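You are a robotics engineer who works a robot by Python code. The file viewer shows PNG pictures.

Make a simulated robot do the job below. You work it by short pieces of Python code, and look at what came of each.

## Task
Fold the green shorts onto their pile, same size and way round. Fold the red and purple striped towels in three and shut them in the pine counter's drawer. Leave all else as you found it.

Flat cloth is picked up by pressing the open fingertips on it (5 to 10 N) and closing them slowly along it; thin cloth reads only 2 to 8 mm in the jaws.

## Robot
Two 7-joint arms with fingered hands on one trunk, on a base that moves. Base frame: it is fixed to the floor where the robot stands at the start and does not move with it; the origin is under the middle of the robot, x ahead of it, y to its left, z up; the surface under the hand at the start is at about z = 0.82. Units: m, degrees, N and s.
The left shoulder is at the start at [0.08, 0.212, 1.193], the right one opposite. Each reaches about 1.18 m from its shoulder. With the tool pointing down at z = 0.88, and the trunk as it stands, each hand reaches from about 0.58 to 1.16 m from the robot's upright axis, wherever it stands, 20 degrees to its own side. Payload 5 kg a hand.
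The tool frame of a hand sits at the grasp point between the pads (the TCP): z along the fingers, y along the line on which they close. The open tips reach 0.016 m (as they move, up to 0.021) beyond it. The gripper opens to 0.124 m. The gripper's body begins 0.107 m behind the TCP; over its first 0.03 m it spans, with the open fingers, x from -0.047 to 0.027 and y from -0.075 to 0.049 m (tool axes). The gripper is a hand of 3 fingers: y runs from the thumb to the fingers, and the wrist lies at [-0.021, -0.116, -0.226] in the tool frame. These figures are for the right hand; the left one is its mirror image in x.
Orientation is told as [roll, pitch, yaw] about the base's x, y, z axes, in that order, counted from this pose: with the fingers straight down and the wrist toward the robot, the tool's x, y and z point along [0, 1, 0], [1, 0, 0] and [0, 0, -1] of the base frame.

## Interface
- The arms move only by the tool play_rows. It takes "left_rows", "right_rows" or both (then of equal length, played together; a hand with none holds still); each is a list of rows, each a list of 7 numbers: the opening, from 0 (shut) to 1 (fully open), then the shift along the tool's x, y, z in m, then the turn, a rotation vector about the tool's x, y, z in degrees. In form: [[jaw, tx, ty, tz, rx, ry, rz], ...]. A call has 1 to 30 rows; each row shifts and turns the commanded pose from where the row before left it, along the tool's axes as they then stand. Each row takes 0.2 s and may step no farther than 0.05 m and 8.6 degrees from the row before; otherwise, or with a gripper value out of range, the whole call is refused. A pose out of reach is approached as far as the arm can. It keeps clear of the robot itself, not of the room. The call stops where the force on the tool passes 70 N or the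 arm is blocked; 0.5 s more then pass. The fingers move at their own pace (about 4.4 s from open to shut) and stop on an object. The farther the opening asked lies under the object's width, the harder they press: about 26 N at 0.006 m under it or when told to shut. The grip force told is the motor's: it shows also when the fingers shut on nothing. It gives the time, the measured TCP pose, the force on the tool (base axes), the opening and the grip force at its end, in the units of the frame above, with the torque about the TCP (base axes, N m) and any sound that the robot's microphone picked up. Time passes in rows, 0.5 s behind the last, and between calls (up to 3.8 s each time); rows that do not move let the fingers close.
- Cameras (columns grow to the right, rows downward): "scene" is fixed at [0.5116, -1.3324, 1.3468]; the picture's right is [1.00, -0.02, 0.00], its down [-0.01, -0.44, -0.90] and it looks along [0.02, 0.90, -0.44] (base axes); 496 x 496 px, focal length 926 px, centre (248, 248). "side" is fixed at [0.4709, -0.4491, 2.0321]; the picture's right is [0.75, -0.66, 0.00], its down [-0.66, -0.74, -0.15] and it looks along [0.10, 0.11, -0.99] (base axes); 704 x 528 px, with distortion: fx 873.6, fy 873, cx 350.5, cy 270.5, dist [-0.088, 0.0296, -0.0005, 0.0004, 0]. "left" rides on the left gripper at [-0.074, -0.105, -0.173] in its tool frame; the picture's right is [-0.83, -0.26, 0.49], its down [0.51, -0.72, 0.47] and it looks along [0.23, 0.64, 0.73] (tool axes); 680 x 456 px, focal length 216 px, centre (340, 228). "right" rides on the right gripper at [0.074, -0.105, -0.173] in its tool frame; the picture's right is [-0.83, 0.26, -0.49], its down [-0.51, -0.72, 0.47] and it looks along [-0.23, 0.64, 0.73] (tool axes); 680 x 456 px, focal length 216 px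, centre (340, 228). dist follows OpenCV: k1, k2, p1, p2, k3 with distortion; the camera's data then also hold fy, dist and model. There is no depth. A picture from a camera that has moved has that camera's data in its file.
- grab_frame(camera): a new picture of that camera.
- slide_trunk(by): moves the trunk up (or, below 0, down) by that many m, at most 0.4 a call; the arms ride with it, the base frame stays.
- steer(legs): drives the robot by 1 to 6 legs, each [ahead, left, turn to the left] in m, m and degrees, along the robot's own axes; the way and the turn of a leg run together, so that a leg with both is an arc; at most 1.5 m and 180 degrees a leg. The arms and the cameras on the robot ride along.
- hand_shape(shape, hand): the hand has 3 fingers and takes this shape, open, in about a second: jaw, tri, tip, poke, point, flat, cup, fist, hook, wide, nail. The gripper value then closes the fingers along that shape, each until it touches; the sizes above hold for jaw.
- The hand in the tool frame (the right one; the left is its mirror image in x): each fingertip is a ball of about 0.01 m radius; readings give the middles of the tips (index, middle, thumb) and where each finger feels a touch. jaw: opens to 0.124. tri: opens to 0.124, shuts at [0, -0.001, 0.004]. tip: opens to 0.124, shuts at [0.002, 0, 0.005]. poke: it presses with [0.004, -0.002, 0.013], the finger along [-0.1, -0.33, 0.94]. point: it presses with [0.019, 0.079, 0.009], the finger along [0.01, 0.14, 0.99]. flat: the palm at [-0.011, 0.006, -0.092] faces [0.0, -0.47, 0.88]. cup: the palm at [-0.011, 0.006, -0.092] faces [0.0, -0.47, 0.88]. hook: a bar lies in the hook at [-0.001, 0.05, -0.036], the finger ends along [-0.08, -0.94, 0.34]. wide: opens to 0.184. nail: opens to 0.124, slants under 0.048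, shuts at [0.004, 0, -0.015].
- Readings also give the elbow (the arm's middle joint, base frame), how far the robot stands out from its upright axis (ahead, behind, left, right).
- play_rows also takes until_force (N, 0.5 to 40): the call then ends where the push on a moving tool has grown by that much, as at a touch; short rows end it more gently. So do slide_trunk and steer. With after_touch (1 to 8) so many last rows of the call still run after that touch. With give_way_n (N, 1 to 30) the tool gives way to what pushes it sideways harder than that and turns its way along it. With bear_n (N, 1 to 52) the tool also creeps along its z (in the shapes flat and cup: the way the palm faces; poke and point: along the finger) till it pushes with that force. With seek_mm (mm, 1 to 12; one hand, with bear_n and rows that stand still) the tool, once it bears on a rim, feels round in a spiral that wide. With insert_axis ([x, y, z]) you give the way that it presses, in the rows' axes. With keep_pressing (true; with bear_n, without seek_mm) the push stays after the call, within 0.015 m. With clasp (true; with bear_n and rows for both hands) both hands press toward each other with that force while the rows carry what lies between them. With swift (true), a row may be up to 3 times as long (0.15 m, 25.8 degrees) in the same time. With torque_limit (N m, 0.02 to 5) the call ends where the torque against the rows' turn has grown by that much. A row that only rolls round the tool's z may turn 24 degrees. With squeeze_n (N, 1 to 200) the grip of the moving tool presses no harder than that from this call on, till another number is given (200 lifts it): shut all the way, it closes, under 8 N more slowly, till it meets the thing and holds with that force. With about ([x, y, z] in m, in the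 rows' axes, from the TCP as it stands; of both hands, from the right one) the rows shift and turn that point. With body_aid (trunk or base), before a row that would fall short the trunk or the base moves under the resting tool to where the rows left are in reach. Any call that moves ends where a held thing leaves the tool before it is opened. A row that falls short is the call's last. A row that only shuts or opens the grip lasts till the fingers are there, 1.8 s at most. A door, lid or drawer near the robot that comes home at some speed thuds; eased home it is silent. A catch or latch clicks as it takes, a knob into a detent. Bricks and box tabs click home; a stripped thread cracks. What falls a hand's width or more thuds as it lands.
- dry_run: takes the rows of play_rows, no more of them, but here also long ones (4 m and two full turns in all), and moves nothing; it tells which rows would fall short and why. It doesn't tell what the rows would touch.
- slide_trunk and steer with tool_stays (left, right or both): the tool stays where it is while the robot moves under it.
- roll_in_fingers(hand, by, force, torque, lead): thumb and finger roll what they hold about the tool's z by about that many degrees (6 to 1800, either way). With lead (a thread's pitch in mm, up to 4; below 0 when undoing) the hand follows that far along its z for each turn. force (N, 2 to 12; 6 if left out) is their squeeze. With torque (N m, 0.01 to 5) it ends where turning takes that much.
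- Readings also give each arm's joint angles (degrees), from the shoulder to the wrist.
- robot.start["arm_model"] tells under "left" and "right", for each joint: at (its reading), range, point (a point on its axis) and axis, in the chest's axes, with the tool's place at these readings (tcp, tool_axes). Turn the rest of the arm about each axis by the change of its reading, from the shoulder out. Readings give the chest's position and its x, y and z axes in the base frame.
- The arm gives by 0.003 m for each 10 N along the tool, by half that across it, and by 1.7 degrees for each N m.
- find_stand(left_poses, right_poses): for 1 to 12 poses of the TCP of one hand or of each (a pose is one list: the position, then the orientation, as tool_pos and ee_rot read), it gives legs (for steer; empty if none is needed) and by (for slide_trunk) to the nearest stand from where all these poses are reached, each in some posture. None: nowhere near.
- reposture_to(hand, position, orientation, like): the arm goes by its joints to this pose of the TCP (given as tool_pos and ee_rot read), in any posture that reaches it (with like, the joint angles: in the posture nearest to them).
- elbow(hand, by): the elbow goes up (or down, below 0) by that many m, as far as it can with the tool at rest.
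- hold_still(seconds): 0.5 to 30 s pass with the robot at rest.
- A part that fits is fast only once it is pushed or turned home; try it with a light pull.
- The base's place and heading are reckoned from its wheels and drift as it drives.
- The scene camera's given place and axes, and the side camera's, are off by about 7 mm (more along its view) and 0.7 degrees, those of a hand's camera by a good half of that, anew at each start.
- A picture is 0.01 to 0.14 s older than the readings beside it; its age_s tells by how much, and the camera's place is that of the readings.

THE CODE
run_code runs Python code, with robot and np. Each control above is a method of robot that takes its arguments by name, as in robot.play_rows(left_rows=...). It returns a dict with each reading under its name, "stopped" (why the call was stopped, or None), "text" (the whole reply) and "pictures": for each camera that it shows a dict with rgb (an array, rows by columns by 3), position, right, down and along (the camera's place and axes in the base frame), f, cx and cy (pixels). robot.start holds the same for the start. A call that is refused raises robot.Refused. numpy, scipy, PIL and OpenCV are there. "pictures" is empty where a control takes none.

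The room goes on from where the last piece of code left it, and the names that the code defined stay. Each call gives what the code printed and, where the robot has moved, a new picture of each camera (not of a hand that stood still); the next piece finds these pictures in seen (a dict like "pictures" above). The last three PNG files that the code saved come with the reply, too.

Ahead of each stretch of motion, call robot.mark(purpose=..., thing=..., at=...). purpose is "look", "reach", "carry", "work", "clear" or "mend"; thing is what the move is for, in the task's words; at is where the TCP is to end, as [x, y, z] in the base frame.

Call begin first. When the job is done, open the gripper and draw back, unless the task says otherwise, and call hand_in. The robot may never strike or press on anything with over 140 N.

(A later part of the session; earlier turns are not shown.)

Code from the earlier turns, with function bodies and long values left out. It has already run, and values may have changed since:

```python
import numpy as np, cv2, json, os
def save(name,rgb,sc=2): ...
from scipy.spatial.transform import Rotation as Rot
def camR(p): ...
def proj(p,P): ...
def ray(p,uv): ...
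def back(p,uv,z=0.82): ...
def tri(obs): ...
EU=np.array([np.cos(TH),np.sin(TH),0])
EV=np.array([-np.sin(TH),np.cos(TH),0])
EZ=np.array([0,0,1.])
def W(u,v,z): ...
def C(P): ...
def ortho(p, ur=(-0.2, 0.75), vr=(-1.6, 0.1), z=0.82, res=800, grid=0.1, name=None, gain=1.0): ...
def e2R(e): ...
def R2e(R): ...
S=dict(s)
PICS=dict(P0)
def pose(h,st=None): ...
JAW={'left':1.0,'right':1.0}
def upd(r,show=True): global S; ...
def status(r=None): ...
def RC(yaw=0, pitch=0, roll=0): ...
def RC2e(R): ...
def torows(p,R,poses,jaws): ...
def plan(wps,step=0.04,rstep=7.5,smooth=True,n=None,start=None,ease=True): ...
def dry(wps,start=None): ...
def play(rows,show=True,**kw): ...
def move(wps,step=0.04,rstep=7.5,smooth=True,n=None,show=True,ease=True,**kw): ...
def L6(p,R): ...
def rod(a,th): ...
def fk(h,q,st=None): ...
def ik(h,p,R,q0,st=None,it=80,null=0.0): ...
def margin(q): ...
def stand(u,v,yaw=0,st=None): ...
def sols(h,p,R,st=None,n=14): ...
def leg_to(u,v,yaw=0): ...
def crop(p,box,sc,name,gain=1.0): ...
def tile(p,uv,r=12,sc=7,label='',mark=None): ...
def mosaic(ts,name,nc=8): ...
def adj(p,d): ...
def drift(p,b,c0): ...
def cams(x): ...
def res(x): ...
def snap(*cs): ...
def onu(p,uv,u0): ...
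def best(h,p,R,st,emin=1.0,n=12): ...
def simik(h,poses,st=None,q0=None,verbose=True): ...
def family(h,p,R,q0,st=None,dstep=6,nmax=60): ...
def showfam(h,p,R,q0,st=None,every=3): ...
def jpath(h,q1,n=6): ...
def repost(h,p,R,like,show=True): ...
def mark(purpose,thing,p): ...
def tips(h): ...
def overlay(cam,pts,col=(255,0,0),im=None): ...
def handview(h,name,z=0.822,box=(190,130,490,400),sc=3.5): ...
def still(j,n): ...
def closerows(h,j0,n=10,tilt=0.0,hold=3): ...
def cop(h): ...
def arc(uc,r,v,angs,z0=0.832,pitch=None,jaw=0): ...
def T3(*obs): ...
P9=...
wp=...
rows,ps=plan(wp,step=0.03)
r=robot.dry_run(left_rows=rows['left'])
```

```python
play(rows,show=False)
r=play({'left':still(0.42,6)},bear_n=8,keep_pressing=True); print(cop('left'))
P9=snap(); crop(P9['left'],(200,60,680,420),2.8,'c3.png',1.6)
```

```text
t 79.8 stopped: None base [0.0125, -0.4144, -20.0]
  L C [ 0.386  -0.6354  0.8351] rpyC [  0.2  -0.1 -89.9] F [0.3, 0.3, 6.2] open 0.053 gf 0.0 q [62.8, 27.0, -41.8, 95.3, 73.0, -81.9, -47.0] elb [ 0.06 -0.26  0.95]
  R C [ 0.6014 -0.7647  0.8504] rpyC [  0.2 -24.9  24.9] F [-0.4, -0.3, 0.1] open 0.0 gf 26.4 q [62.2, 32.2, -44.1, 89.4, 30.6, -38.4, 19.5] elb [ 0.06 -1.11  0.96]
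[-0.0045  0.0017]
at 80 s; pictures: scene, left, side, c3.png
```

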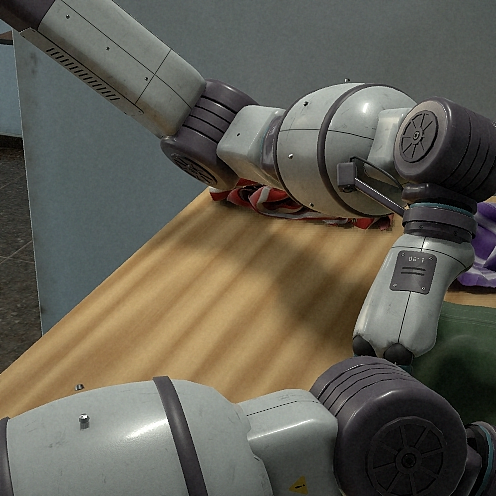

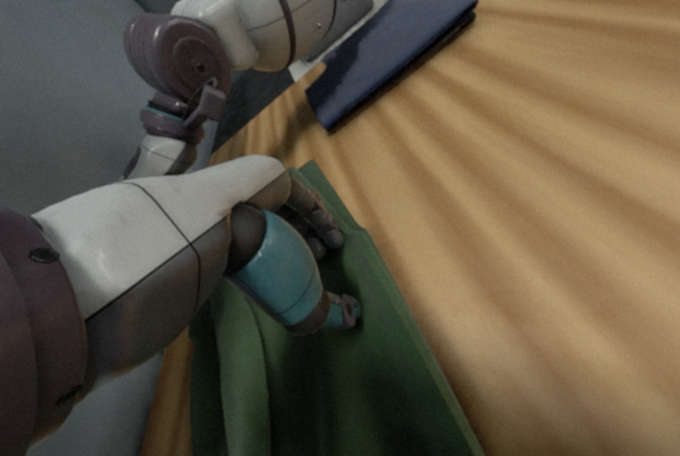

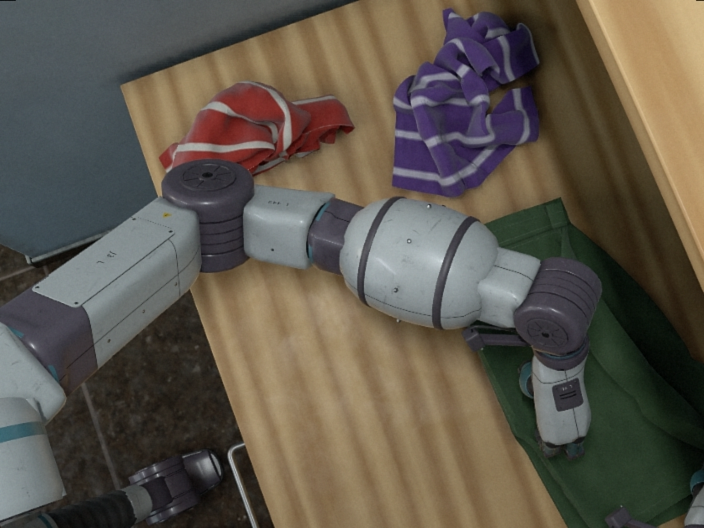

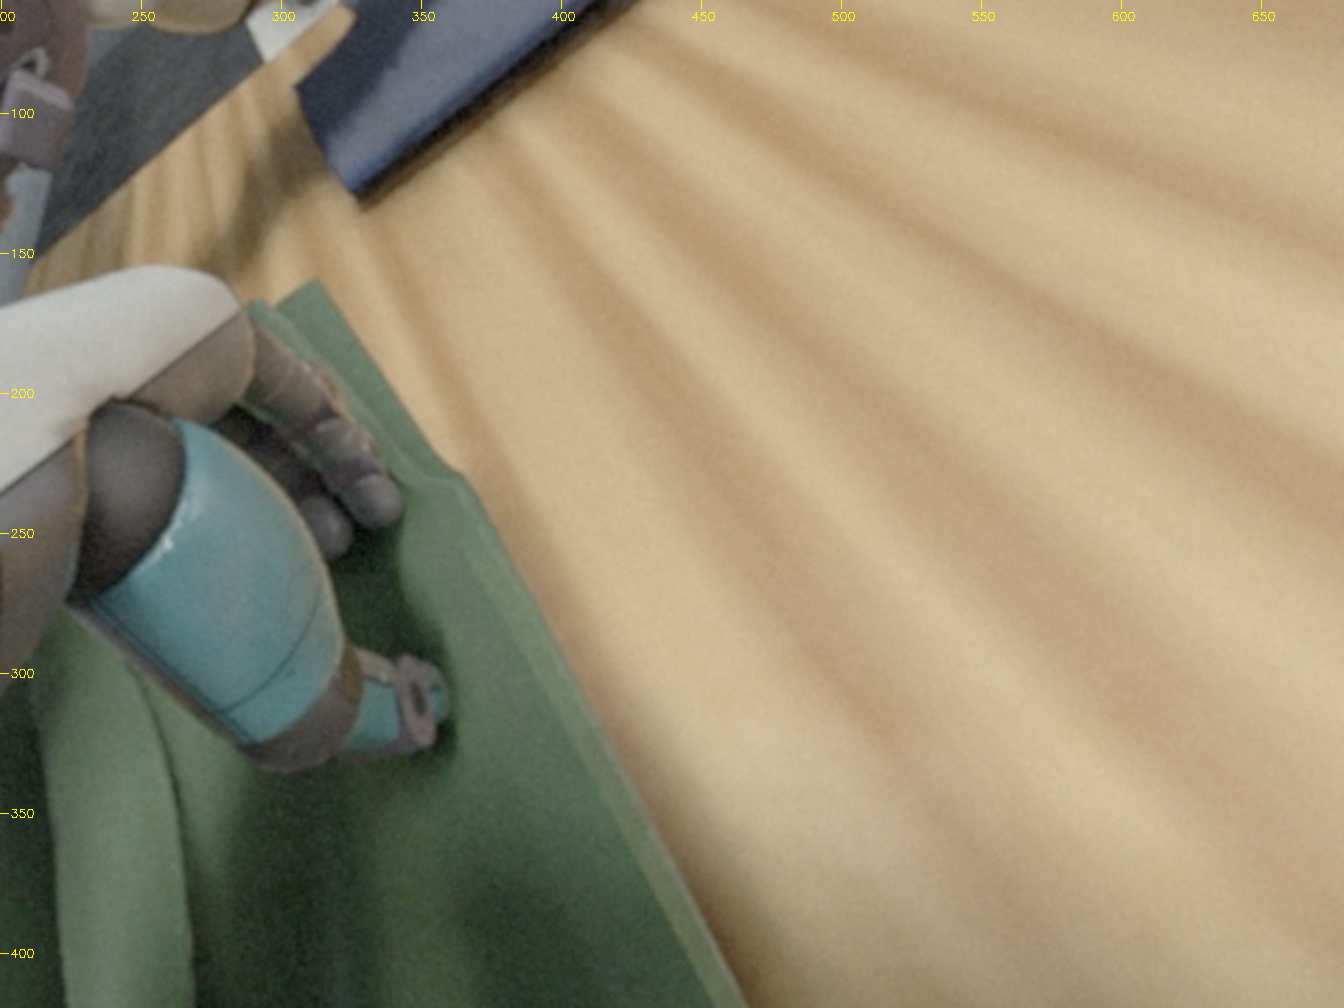

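```python
mark('mend','green shorts',W(0.648,-0.795,0.846))
move({'right':[(W(0.648,-0.795,0.845),RC(20,-28),0)]},step=0.012,until_force=6)
move({'right':[(W(0.645,-0.80,0.885),RC(25,-28),0),(W(0.56,-0.73,0.92),RC(45,-22),0)]},step=0.03)
P9=snap(); crop(P9['right'],(60,60,510,400),3,'c2.png',1.7); ortho(P9['side'],ur=(0.2,0.7),vr=(-0.95,-0.25),res=1600,z=0.826,grid=0.05,name='c1.png',gain=1.6);
```

```text
t 82.7 stopped: None base [0.0125, -0.4144, -20.0]
  L C [ 0.386  -0.6353  0.8355] rpyC [  0.2  -0.1 -90. ] F [0.6, 0.8, 5.9] open 0.0518 gf 0.0 q [62.9, 27.0, -41.8, 95.3, 73.1, -81.9, -47.1] elb [ 0.06 -0.26  0.95]
  R C [ 0.6481 -0.7942  0.8458] rpyC [ -0.  -28.2  20.1] F [-0.4, -0.2, 0.1] open 0.0 gf 26.5 q [62.5, 29.7, -41.3, 82.6, 26.3, -33.8, 20.6] elb [ 0.07 -1.09  0.96]
t 84.8 stopped: None base [0.0125, -0.4144, -20.0]
  L C [ 0.3862 -0.6355  0.8353] rpyC [  0.3   0.  -89.9] F [0.9, 0.7, 7.7] open 0.0522 gf 0.0 q [62.9, 27.0, -41.8, 95.4, 72.9, -81.9, -46.9] elb [ 0.06 -0.26  0.95]
  R C [ 0.5599 -0.7301  0.92  ] rpyC [ -0.2 -22.   44.9] F [-0.2, -0.3, 0.2] open 0.0 gf 3.1 q [73.9, 39.0, -54.3, 92.7, 62.8, -39.2, -3.2] elb [ 0.1  -1.16  1.04]
at 85 s; pictures: scene, right, side, c2.png, c1.png
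```

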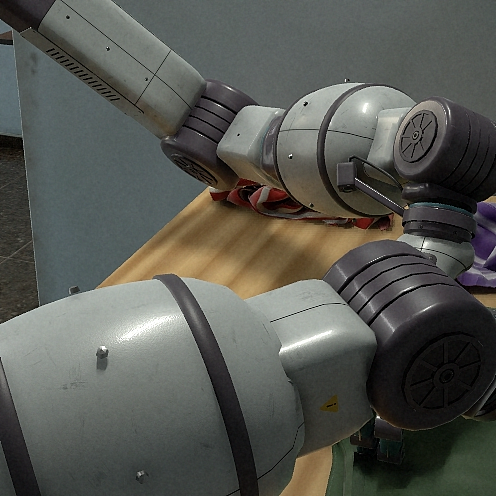

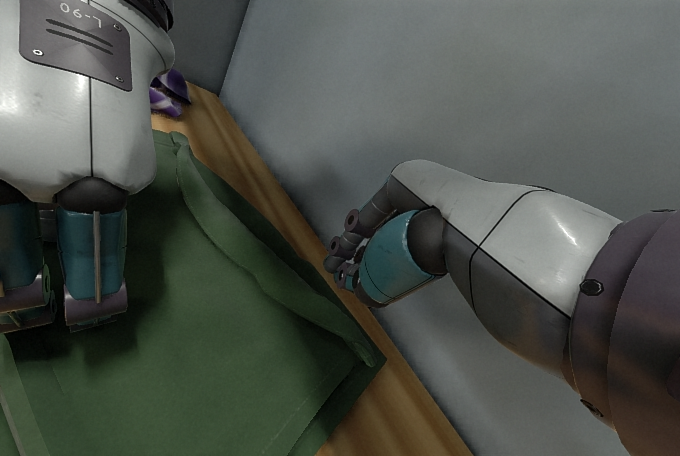

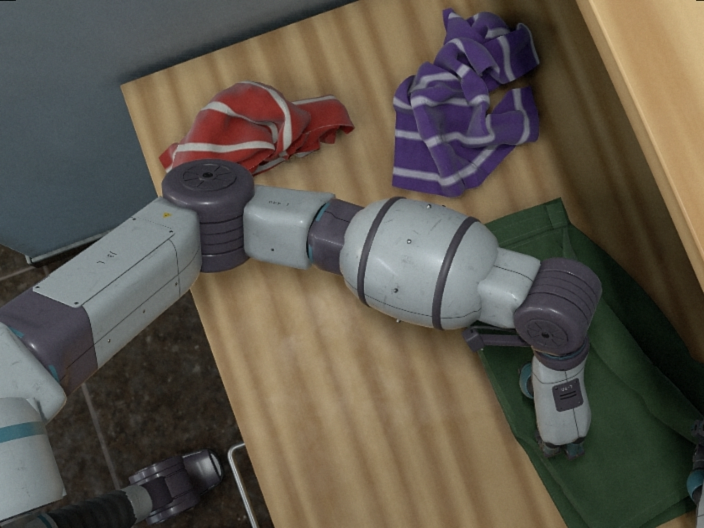

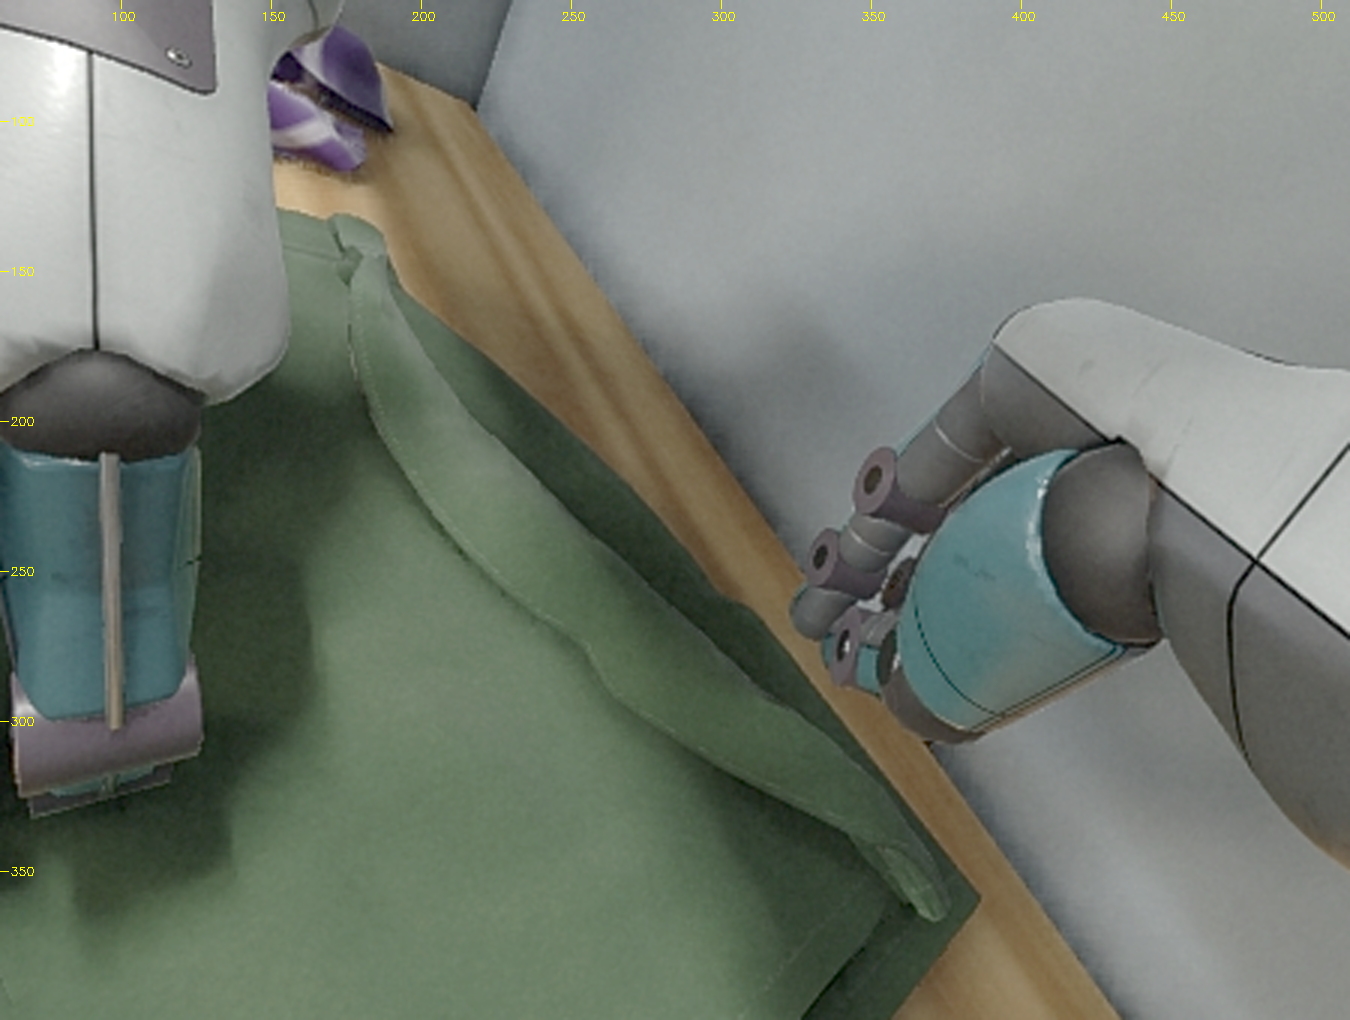

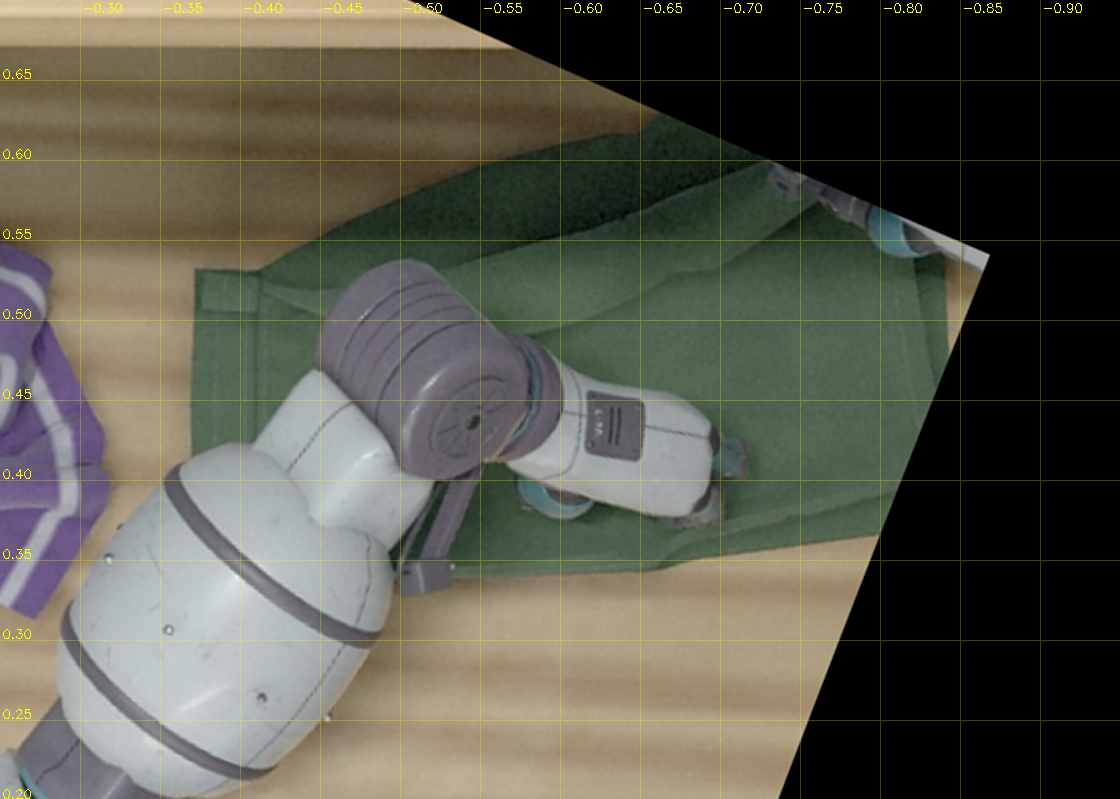

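```python
def curve3(camA,ptsA,camB,ptsB,zr=(0.815,0.90)):
    B=np.array(ptsB,float); Bd=np.concatenate([np.linspace(B[i],B[i+1],30) for i in range(len(B)-1)])
    for uv in ptsA:
        zs=np.linspace(*zr,171); X=np.array([back(camA,uv,z) for z in zs]); pr=proj(camB,X)
        d=np.linalg.norm(pr[:,None]-Bd[None],axis=2).min(1); k=d.argmin(); print(uv,C(X[k]).round(3),d[k].round(1))
sideedge=[proj(P9['side'],W(u,v,0.826)) for u,v in [(0.49,-0.55),(0.494,-0.58),(0.508,-0.63),(0.529,-0.675),(0.533,-0.70),(0.555,-0.735),(0.57,-0.757)]]
curve3(P9['right'],[(205,232),(228,256),(252,273),(265,292),(290,308),(320,326),(342,337)],P9['side'],sideedge)
sidefold=[proj(P9['side'],W(u,v,0.826)) for u,v in [(0.535,-0.53),(0.55,-0.59),(0.563,-0.64),(0.58,-0.685),(0.597,-0.73)]]
print('fold'); curve3(P9['right'],[(222,203),(255,236),(285,262),(320,292)],P9['side'],sidefold)
crop(P9['right'],(230,230,400,400),7,'c2.png',2.0);
```

```text
(205, 232) [ 0.497 -0.598  0.835] 0.1
(228, 256) [ 0.509 -0.64   0.838] 0.1
(252, 273) [ 0.523 -0.673  0.846] 0.1
(265, 292) [ 0.528 -0.699  0.845] 0.2
(290, 308) [ 0.544 -0.726  0.849] 0.3
(320, 326) [ 0.565 -0.758  0.852] 5.0
(342, 337) [ 0.572 -0.78   0.865] 25.5
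fold
(222, 203) [ 0.534 -0.538  0.833] 0.3
(255, 236) [ 0.551 -0.615  0.844] 0.0
(285, 262) [ 0.565 -0.669  0.853] 0.3
(320, 292) [ 0.585 -0.724  0.859] 0.5
at 85 s; pictures: c2.png
```

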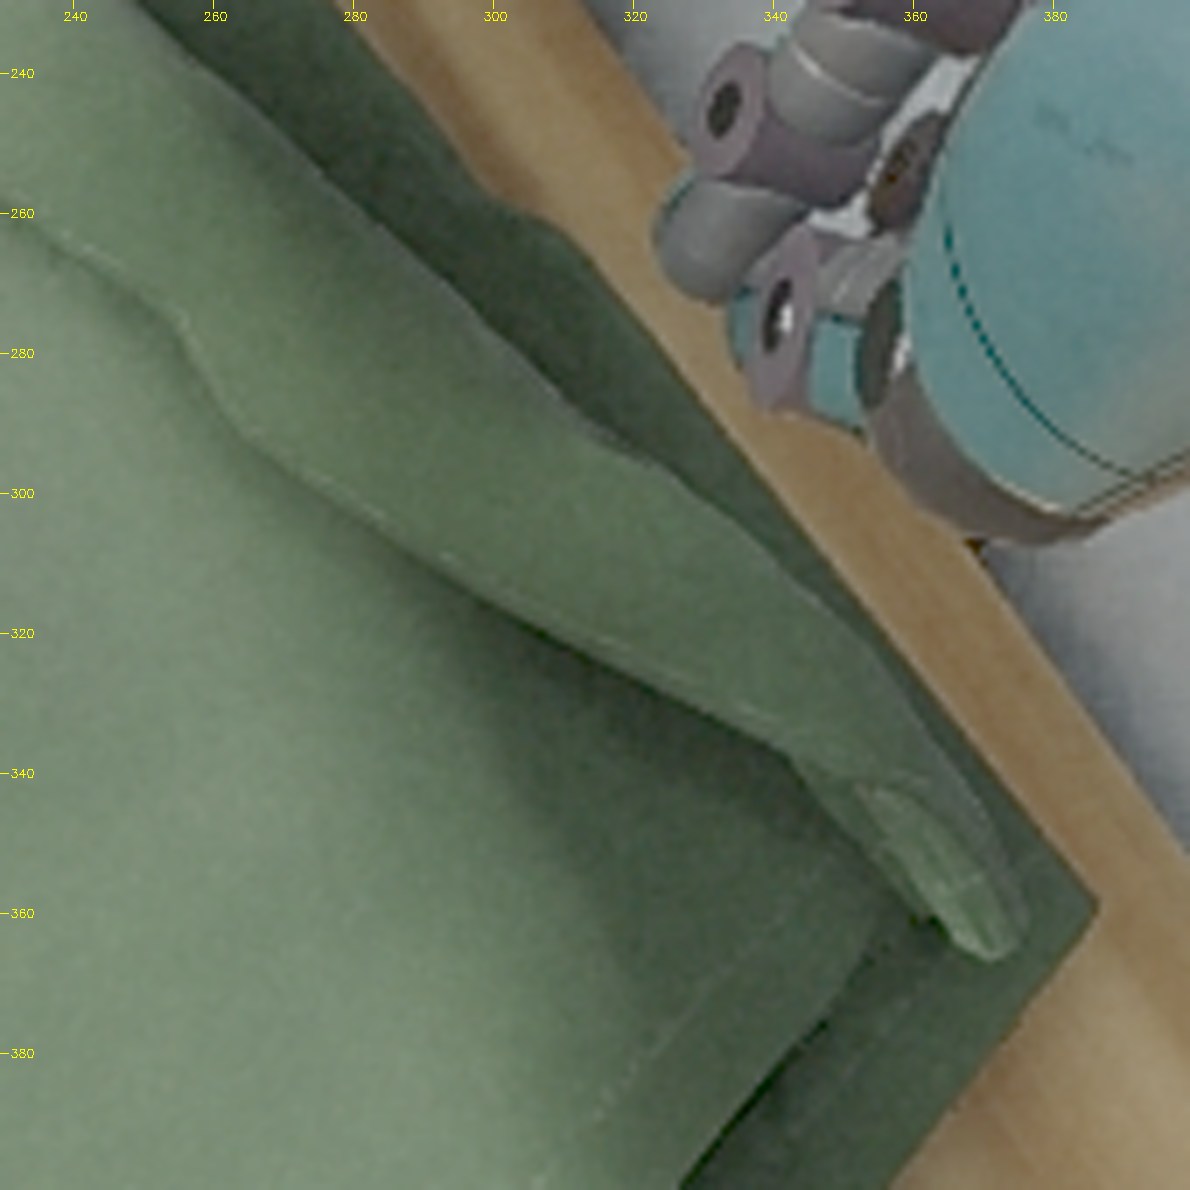

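```python
def slide(h,d,n,jaw=None,rot=0):
    p,R=pose(h); d=np.array(d,float); dw=d[0]*EU+d[1]*EV+d[2]*EZ
    ps=[(p+dw*(k+1)/n,Rot.from_euler('z',rot*(k+1)/n,degrees=True).as_matrix()@R) for k in range(n)]
    return torows(p,R,ps,[JAW[h] if jaw is None else jaw]*n)
mark('work','green shorts',W(0.23,-0.63,0.836))
play({'left':slide('left',(-0.03,0,0),4)},bear_n=5,keep_pressing=True)
P9=snap(); ortho(P9['side'],ur=(0.2,0.7),vr=(-0.95,-0.25),res=1600,z=0.826,grid=0.05,name='c1.png',gain=1.6);
```

```text
t 86.1 stopped: None base [0.0125, -0.4144, -20.0]
  L C [ 0.357  -0.6351  0.8359] rpyC [  0.4  -0.1 -89.8] F [3.3, -0.5, 6.9] open 0.051 gf 0.0 q [60.5, 28.8, -41.6, 100.4, 72.3, -81.6, -44.4] elb [ 0.05 -0.25  0.95]
  R C [ 0.5602 -0.7302  0.9202] rpyC [ -0.1 -22.   44.9] F [0.0, -0.7, 0.2] open 0.0 gf 2.9 q [73.9, 39.0, -54.3, 92.7, 62.9, -39.2, -3.3] elb [ 0.1  -1.16  1.04]
at 86 s; pictures: scene, left, side, c1.png
```

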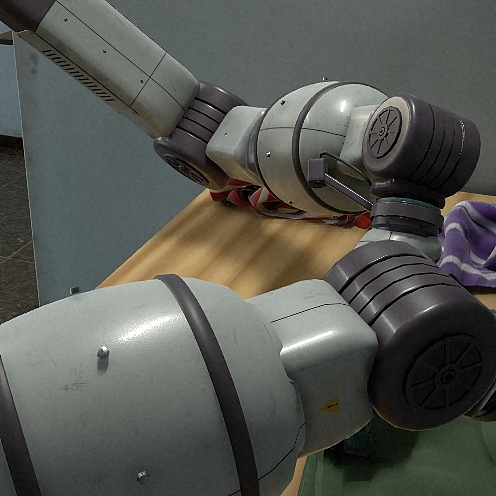

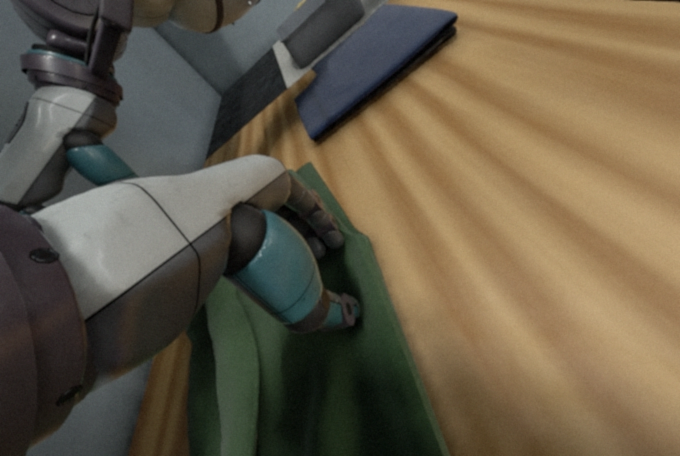

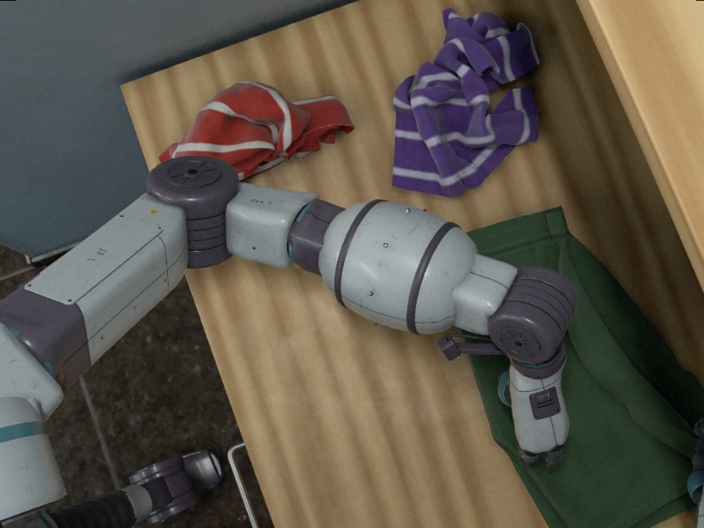

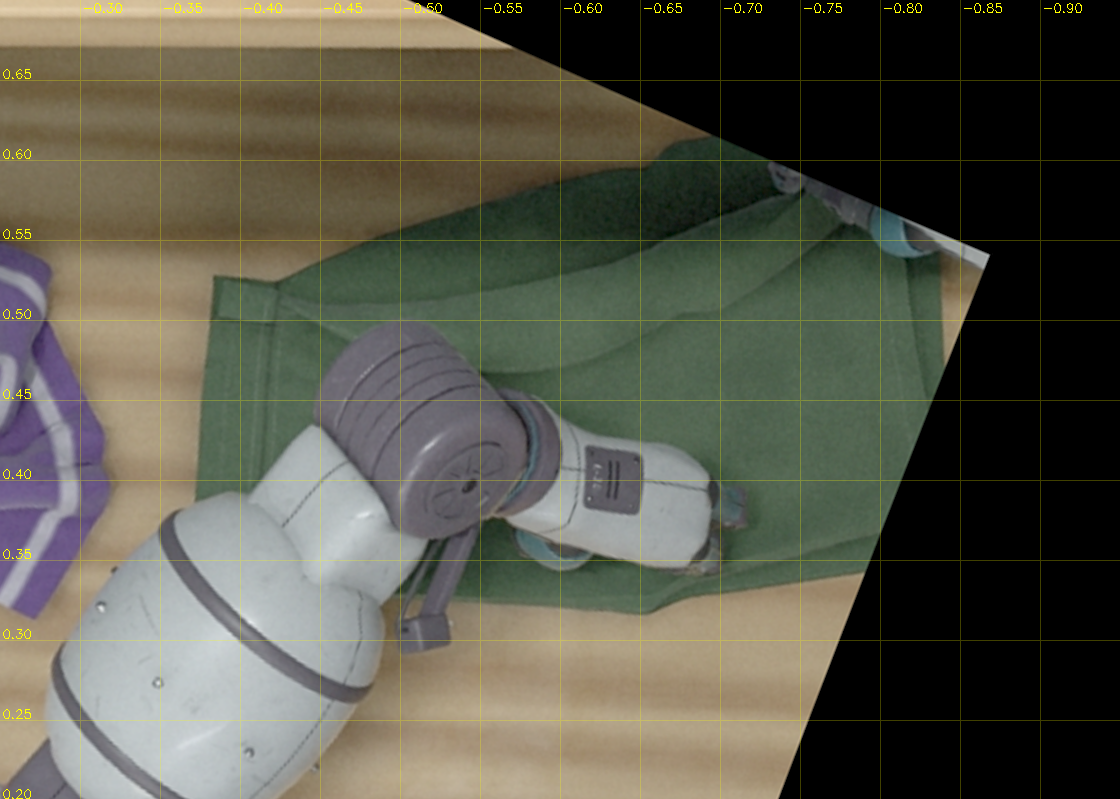

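```python
P9=snap()
crop(P9['right'],(130,130,400,400),4,'c2.png',2.0)
sideedge=[proj(P9['side'],W(u,v,0.826)) for u,v in [(0.467,-0.57),(0.473,-0.61),(0.488,-0.645),(0.504,-0.678),(0.508,-0.70),(0.53,-0.735),(0.558,-0.775)]]
im=P9['right']['rgb'].copy()
for z,col in((0.835,(255,0,0)),(0.85,(0,255,255))):
    overlay(P9['right'],[back(P9['side'],uv,z) for uv in sideedge],col,im)
crop(im,(130,130,400,400),4,'c2.png',2.0);
```

```text
at 86 s; pictures: c2.png
```

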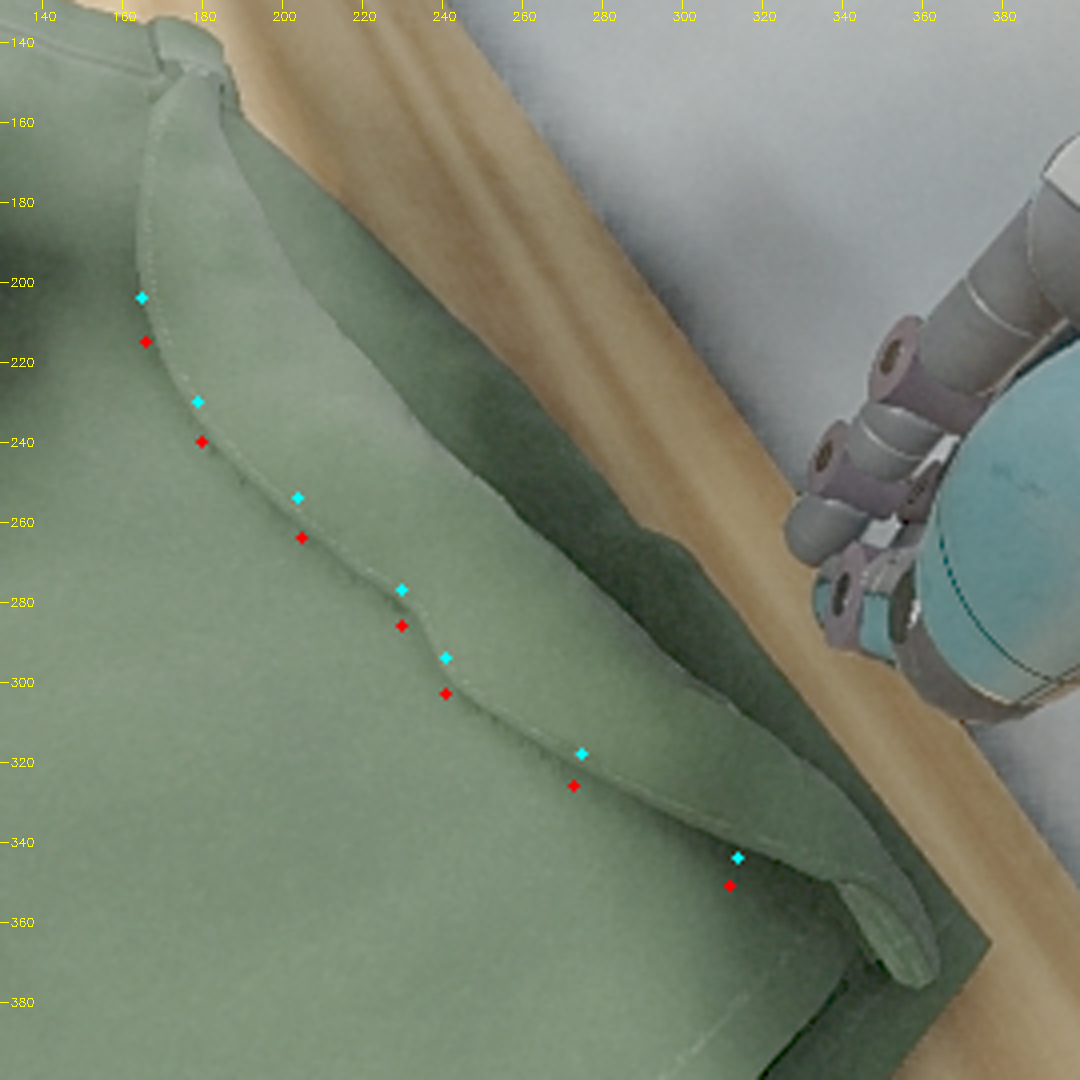

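```python
def tcp_for(point,R,local): return np.array(point)-R@np.array(local)
Rs=RC(45,-35); TH_=[0.0007,-0.0319,0.0032]; d=np.array([np.cos(np.radians(45)),np.sin(np.radians(45))])
e=np.array([0.514,-0.714])
p0=tcp_for(W(*(e-0.035*d),0.87),Rs,TH_); p1=tcp_for(W(*(e-0.03*d),0.8385),Rs,TH_); p2=tcp_for(W(*(e+0.008*d),0.8375),Rs,TH_)
wp={'right':[(p0,Rs,0.33),(p1,Rs,0.33),(p2,Rs,0.33)]}
rows,ps=plan(wp,step=0.013); print(len(rows['right'])); simik('right',ps['right'])
r=robot.dry_run(right_rows=rows['right']); print(r['text'].split('\n')[0])
if 'fall short' not in r['text']:
    mark('mend','green shorts',p2); play(rows)
    P9=snap(); crop(P9['right'],(200,170,430,380),5,'c2.png',2.0)
```

```text
12
    r [ 72.  40. -54.  95.  62. -38.  -2.] 0.0 [ 0.09 -1.16  1.04]
    r [ 67.  42. -52.  99.  58. -32.  -0.] 0.0 [ 0.06 -1.18  1.02]
    r [ 63.  43. -51. 101.  56. -25.  -1.] 0.0 [ 0.03 -1.18  1.  ]
    r [ 61.  42. -52.  99.  56. -21.  -3.] 0.0002 [ 0.03 -1.18  0.99]
    r [ 61.  41. -53.  97.  57. -19.  -4.] 0.0 [ 0.03 -1.17  0.99]
    r [ 63.  39. -54.  94.  57. -20.  -4.] 0.0 [ 0.05 -1.16  0.99]
    r [ 64.  38. -54.  93.  57. -20.  -5.] 0.0001 [ 0.05 -1.15  0.99]
every row is in reach
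t 89.0 stopped: None base [0.0125, -0.4144, -20.0]
  L C [ 0.3568 -0.6355  0.8358] rpyC [  0.3  -0.1 -89.8] F [2.5, -0.5, 4.7] open 0.0531 gf 0.1 q [60.6, 28.7, -41.6, 100.4, 72.4, -81.7, -44.4] elb [ 0.05 -0.25  0.95]
  R C [ 0.537  -0.6923  0.8579] rpyC [  0.2 -34.7  45. ] F [-0.8, -0.8, 0.4] open 0.0403 gf 0.0 q [63.8, 37.7, -54.0, 93.3, 57.8, -20.2, -5.3] elb [ 0.05 -1.15  0.98]
at 89 s; pictures: scene, right, side, c2.png
```

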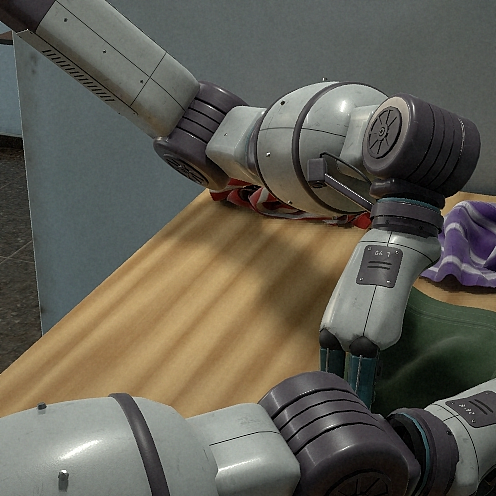

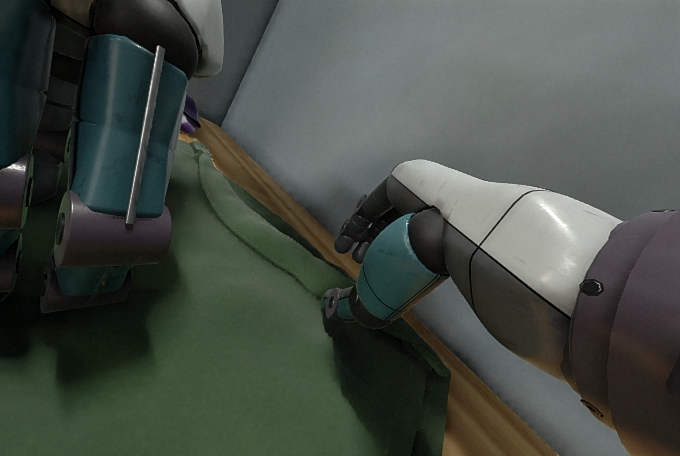

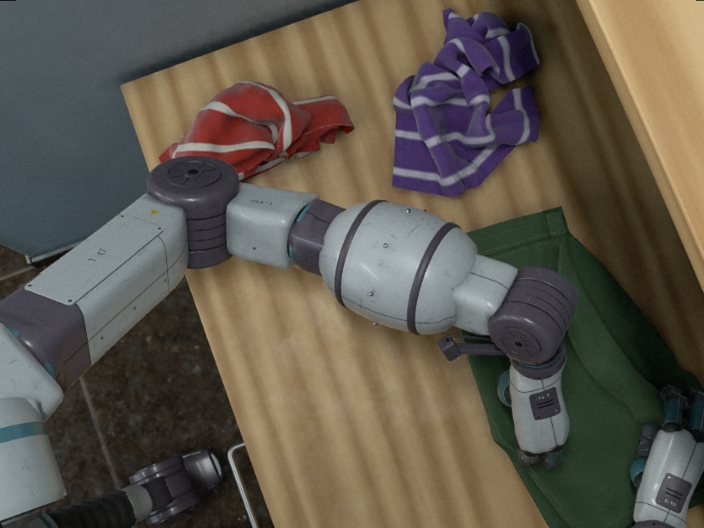

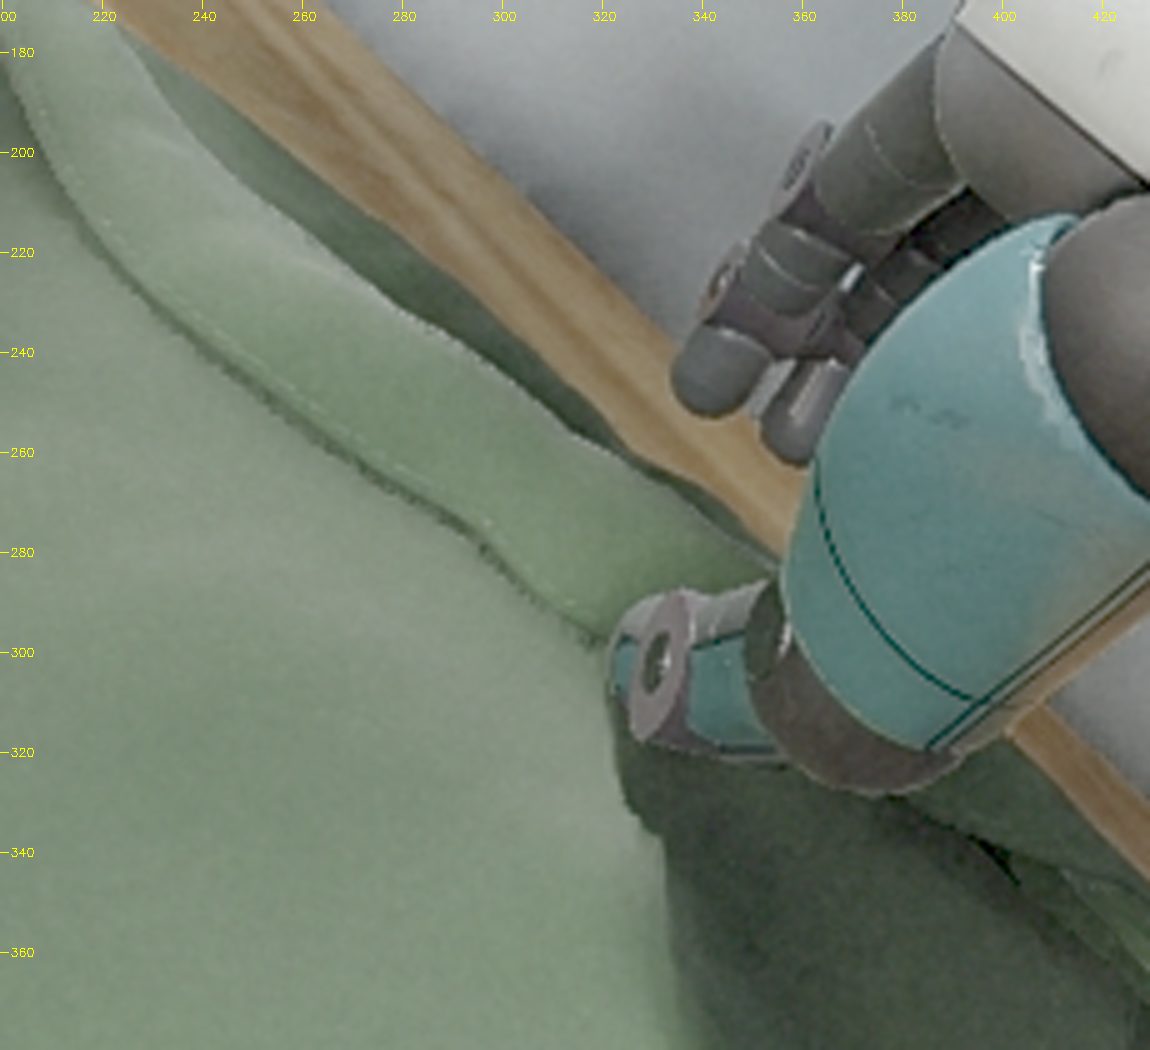

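```python
p,R=pose('right')
ps=[(p+[0,0,-0.003],R)]+[(p+[0,0,-0.003-0.010*(k+1)/9],R) for k in range(9)]
rows=torows(p,R,ps,[0.33]+list(np.linspace(0.33,0,10)[1:]))+still(0,1)
play({'right':rows}); print(S['right_fingertips'])
P9=snap(); crop(P9['right'],(200,170,430,380),5,'c1.png',2.0)
if S['right_opening']>0.001:
    move({'right':[(W(0.55,-0.688,0.885),RC(42,-25),0)]},step=0.012)
    P9=snap(); crop(P9['right'],(100,100,480,420),3.4,'c2.png',2.0)
```

```text
t 91.9 stopped: None base [0.0125, -0.4144, -20.0]
  L C [ 0.3561 -0.6357  0.8363] rpyC [  0.3  -0.1 -89.8] F [2.1, -0.6, 5.2] open 0.051 gf 0.1 q [60.6, 28.7, -41.6, 100.4, 72.4, -81.7, -44.4] elb [ 0.05 -0.25  0.95]
  R C [ 0.5367 -0.6922  0.8478] rpyC [  0.2 -34.8  45. ] F [-2.8, -0.8, 4.9] open 0.0 gf 19.4 q [63.6, 37.5, -54.7, 92.3, 58.5, -19.0, -6.2] elb [ 0.05 -1.15  0.98]
[[0.0092, 0.0061, 0.0053], [-0.0162, 0.0052, 0.0054], [0.001, -0.0133, 0.0052]]
at 92 s; pictures: scene, right, side, c1.png
```

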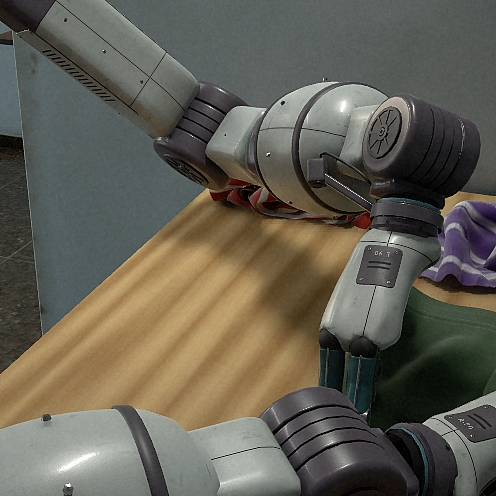

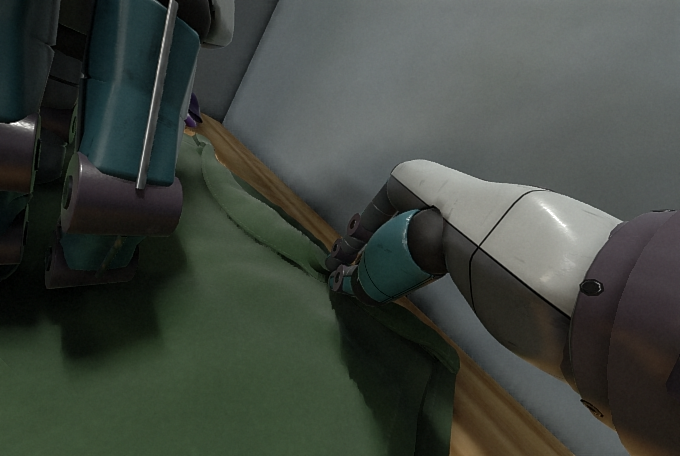

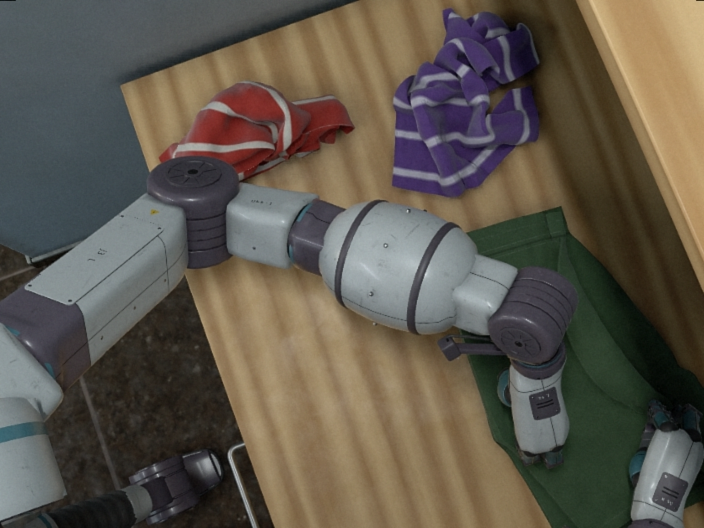

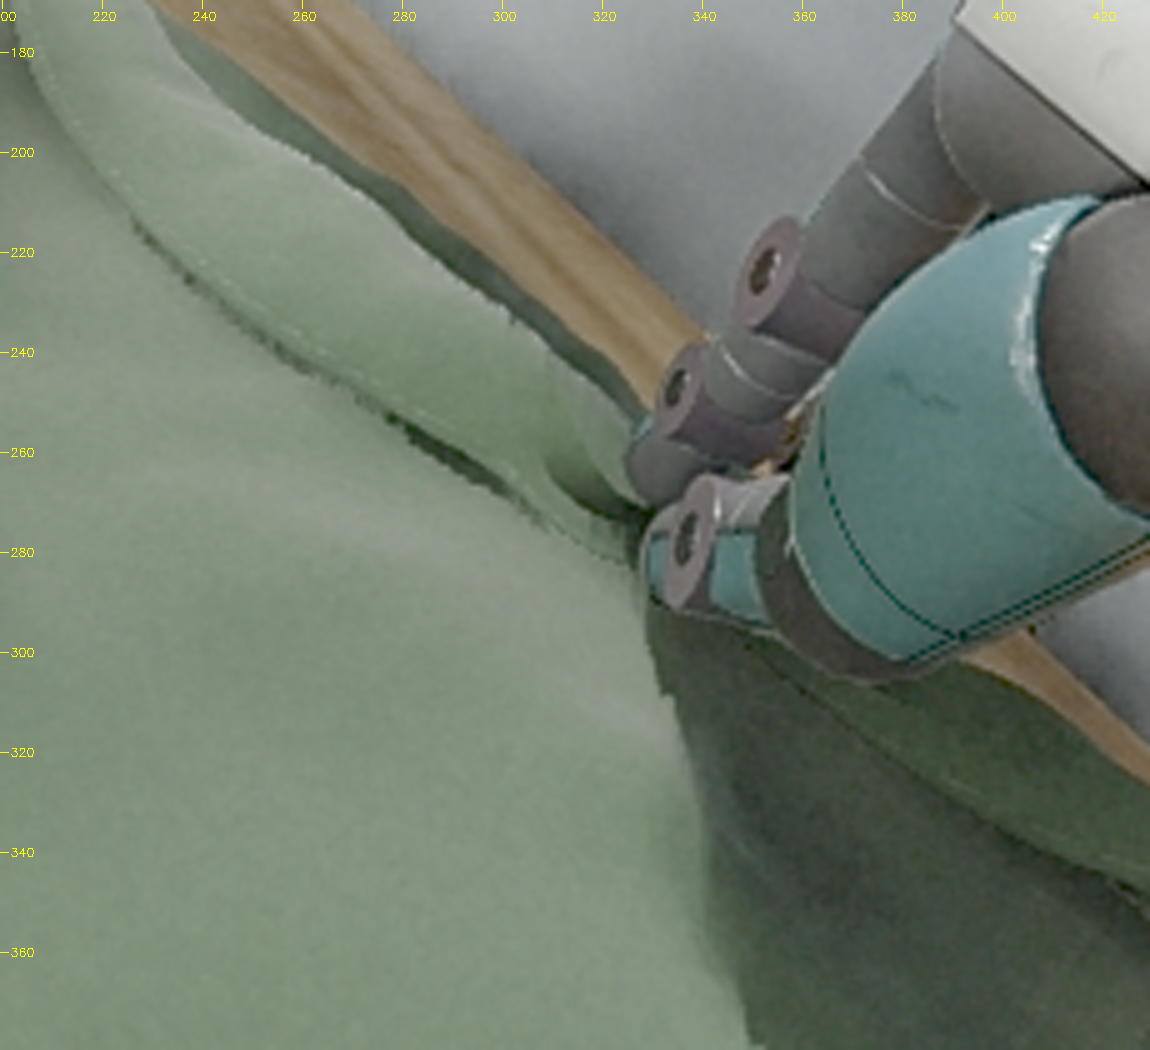

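```python
Rs=RC(35,-38); d=np.array([np.cos(np.radians(35)),np.sin(np.radians(35))]); e=np.array([0.555,-0.772])
p0=tcp_for(W(*(e-0.05*d),0.845),Rs,TH_)
mark('mend','green shorts',p0)
move({'right':[(W(0.527,-0.705,0.885),RC(43,-35),0.33),(p0+[0,0,0.02],Rs,0.33),(p0,Rs,0.33)]},step=0.015)
P10=snap(); crop(P10['right'],(200,170,460,400),4.5,'c2.png',2.2); ortho(P10['side'],ur=(0.2,0.7),vr=(-0.95,-0.25),res=1600,z=0.826,grid=0.05,name='c1.png',gain=1.6); crop(P10['left'],(100,80,300,456),3,'c3.png',2.0);
```

```text
t 95.0 stopped: None base [0.0125, -0.4144, -20.0]
  L C [ 0.3562 -0.6355  0.8356] rpyC [  0.2   0.  -89.8] F [0.7, -0.4, 4.9] open 0.0525 gf 0.1 q [60.6, 28.7, -41.7, 100.4, 72.3, -81.8, -44.3] elb [ 0.05 -0.25  0.95]
  R C [ 0.5334 -0.788   0.8645] rpyC [  0.2 -37.9  34.9] F [-0.1, -0.4, 0.0] open 0.0429 gf 0.0 q [52.4, 41.4, -40.7, 98.4, 44.5, -19.7, 4.7] elb [-0.01 -1.18  0.96]
at 95 s; pictures: scene, right, side, c2.png, c1.png, c3.png
```

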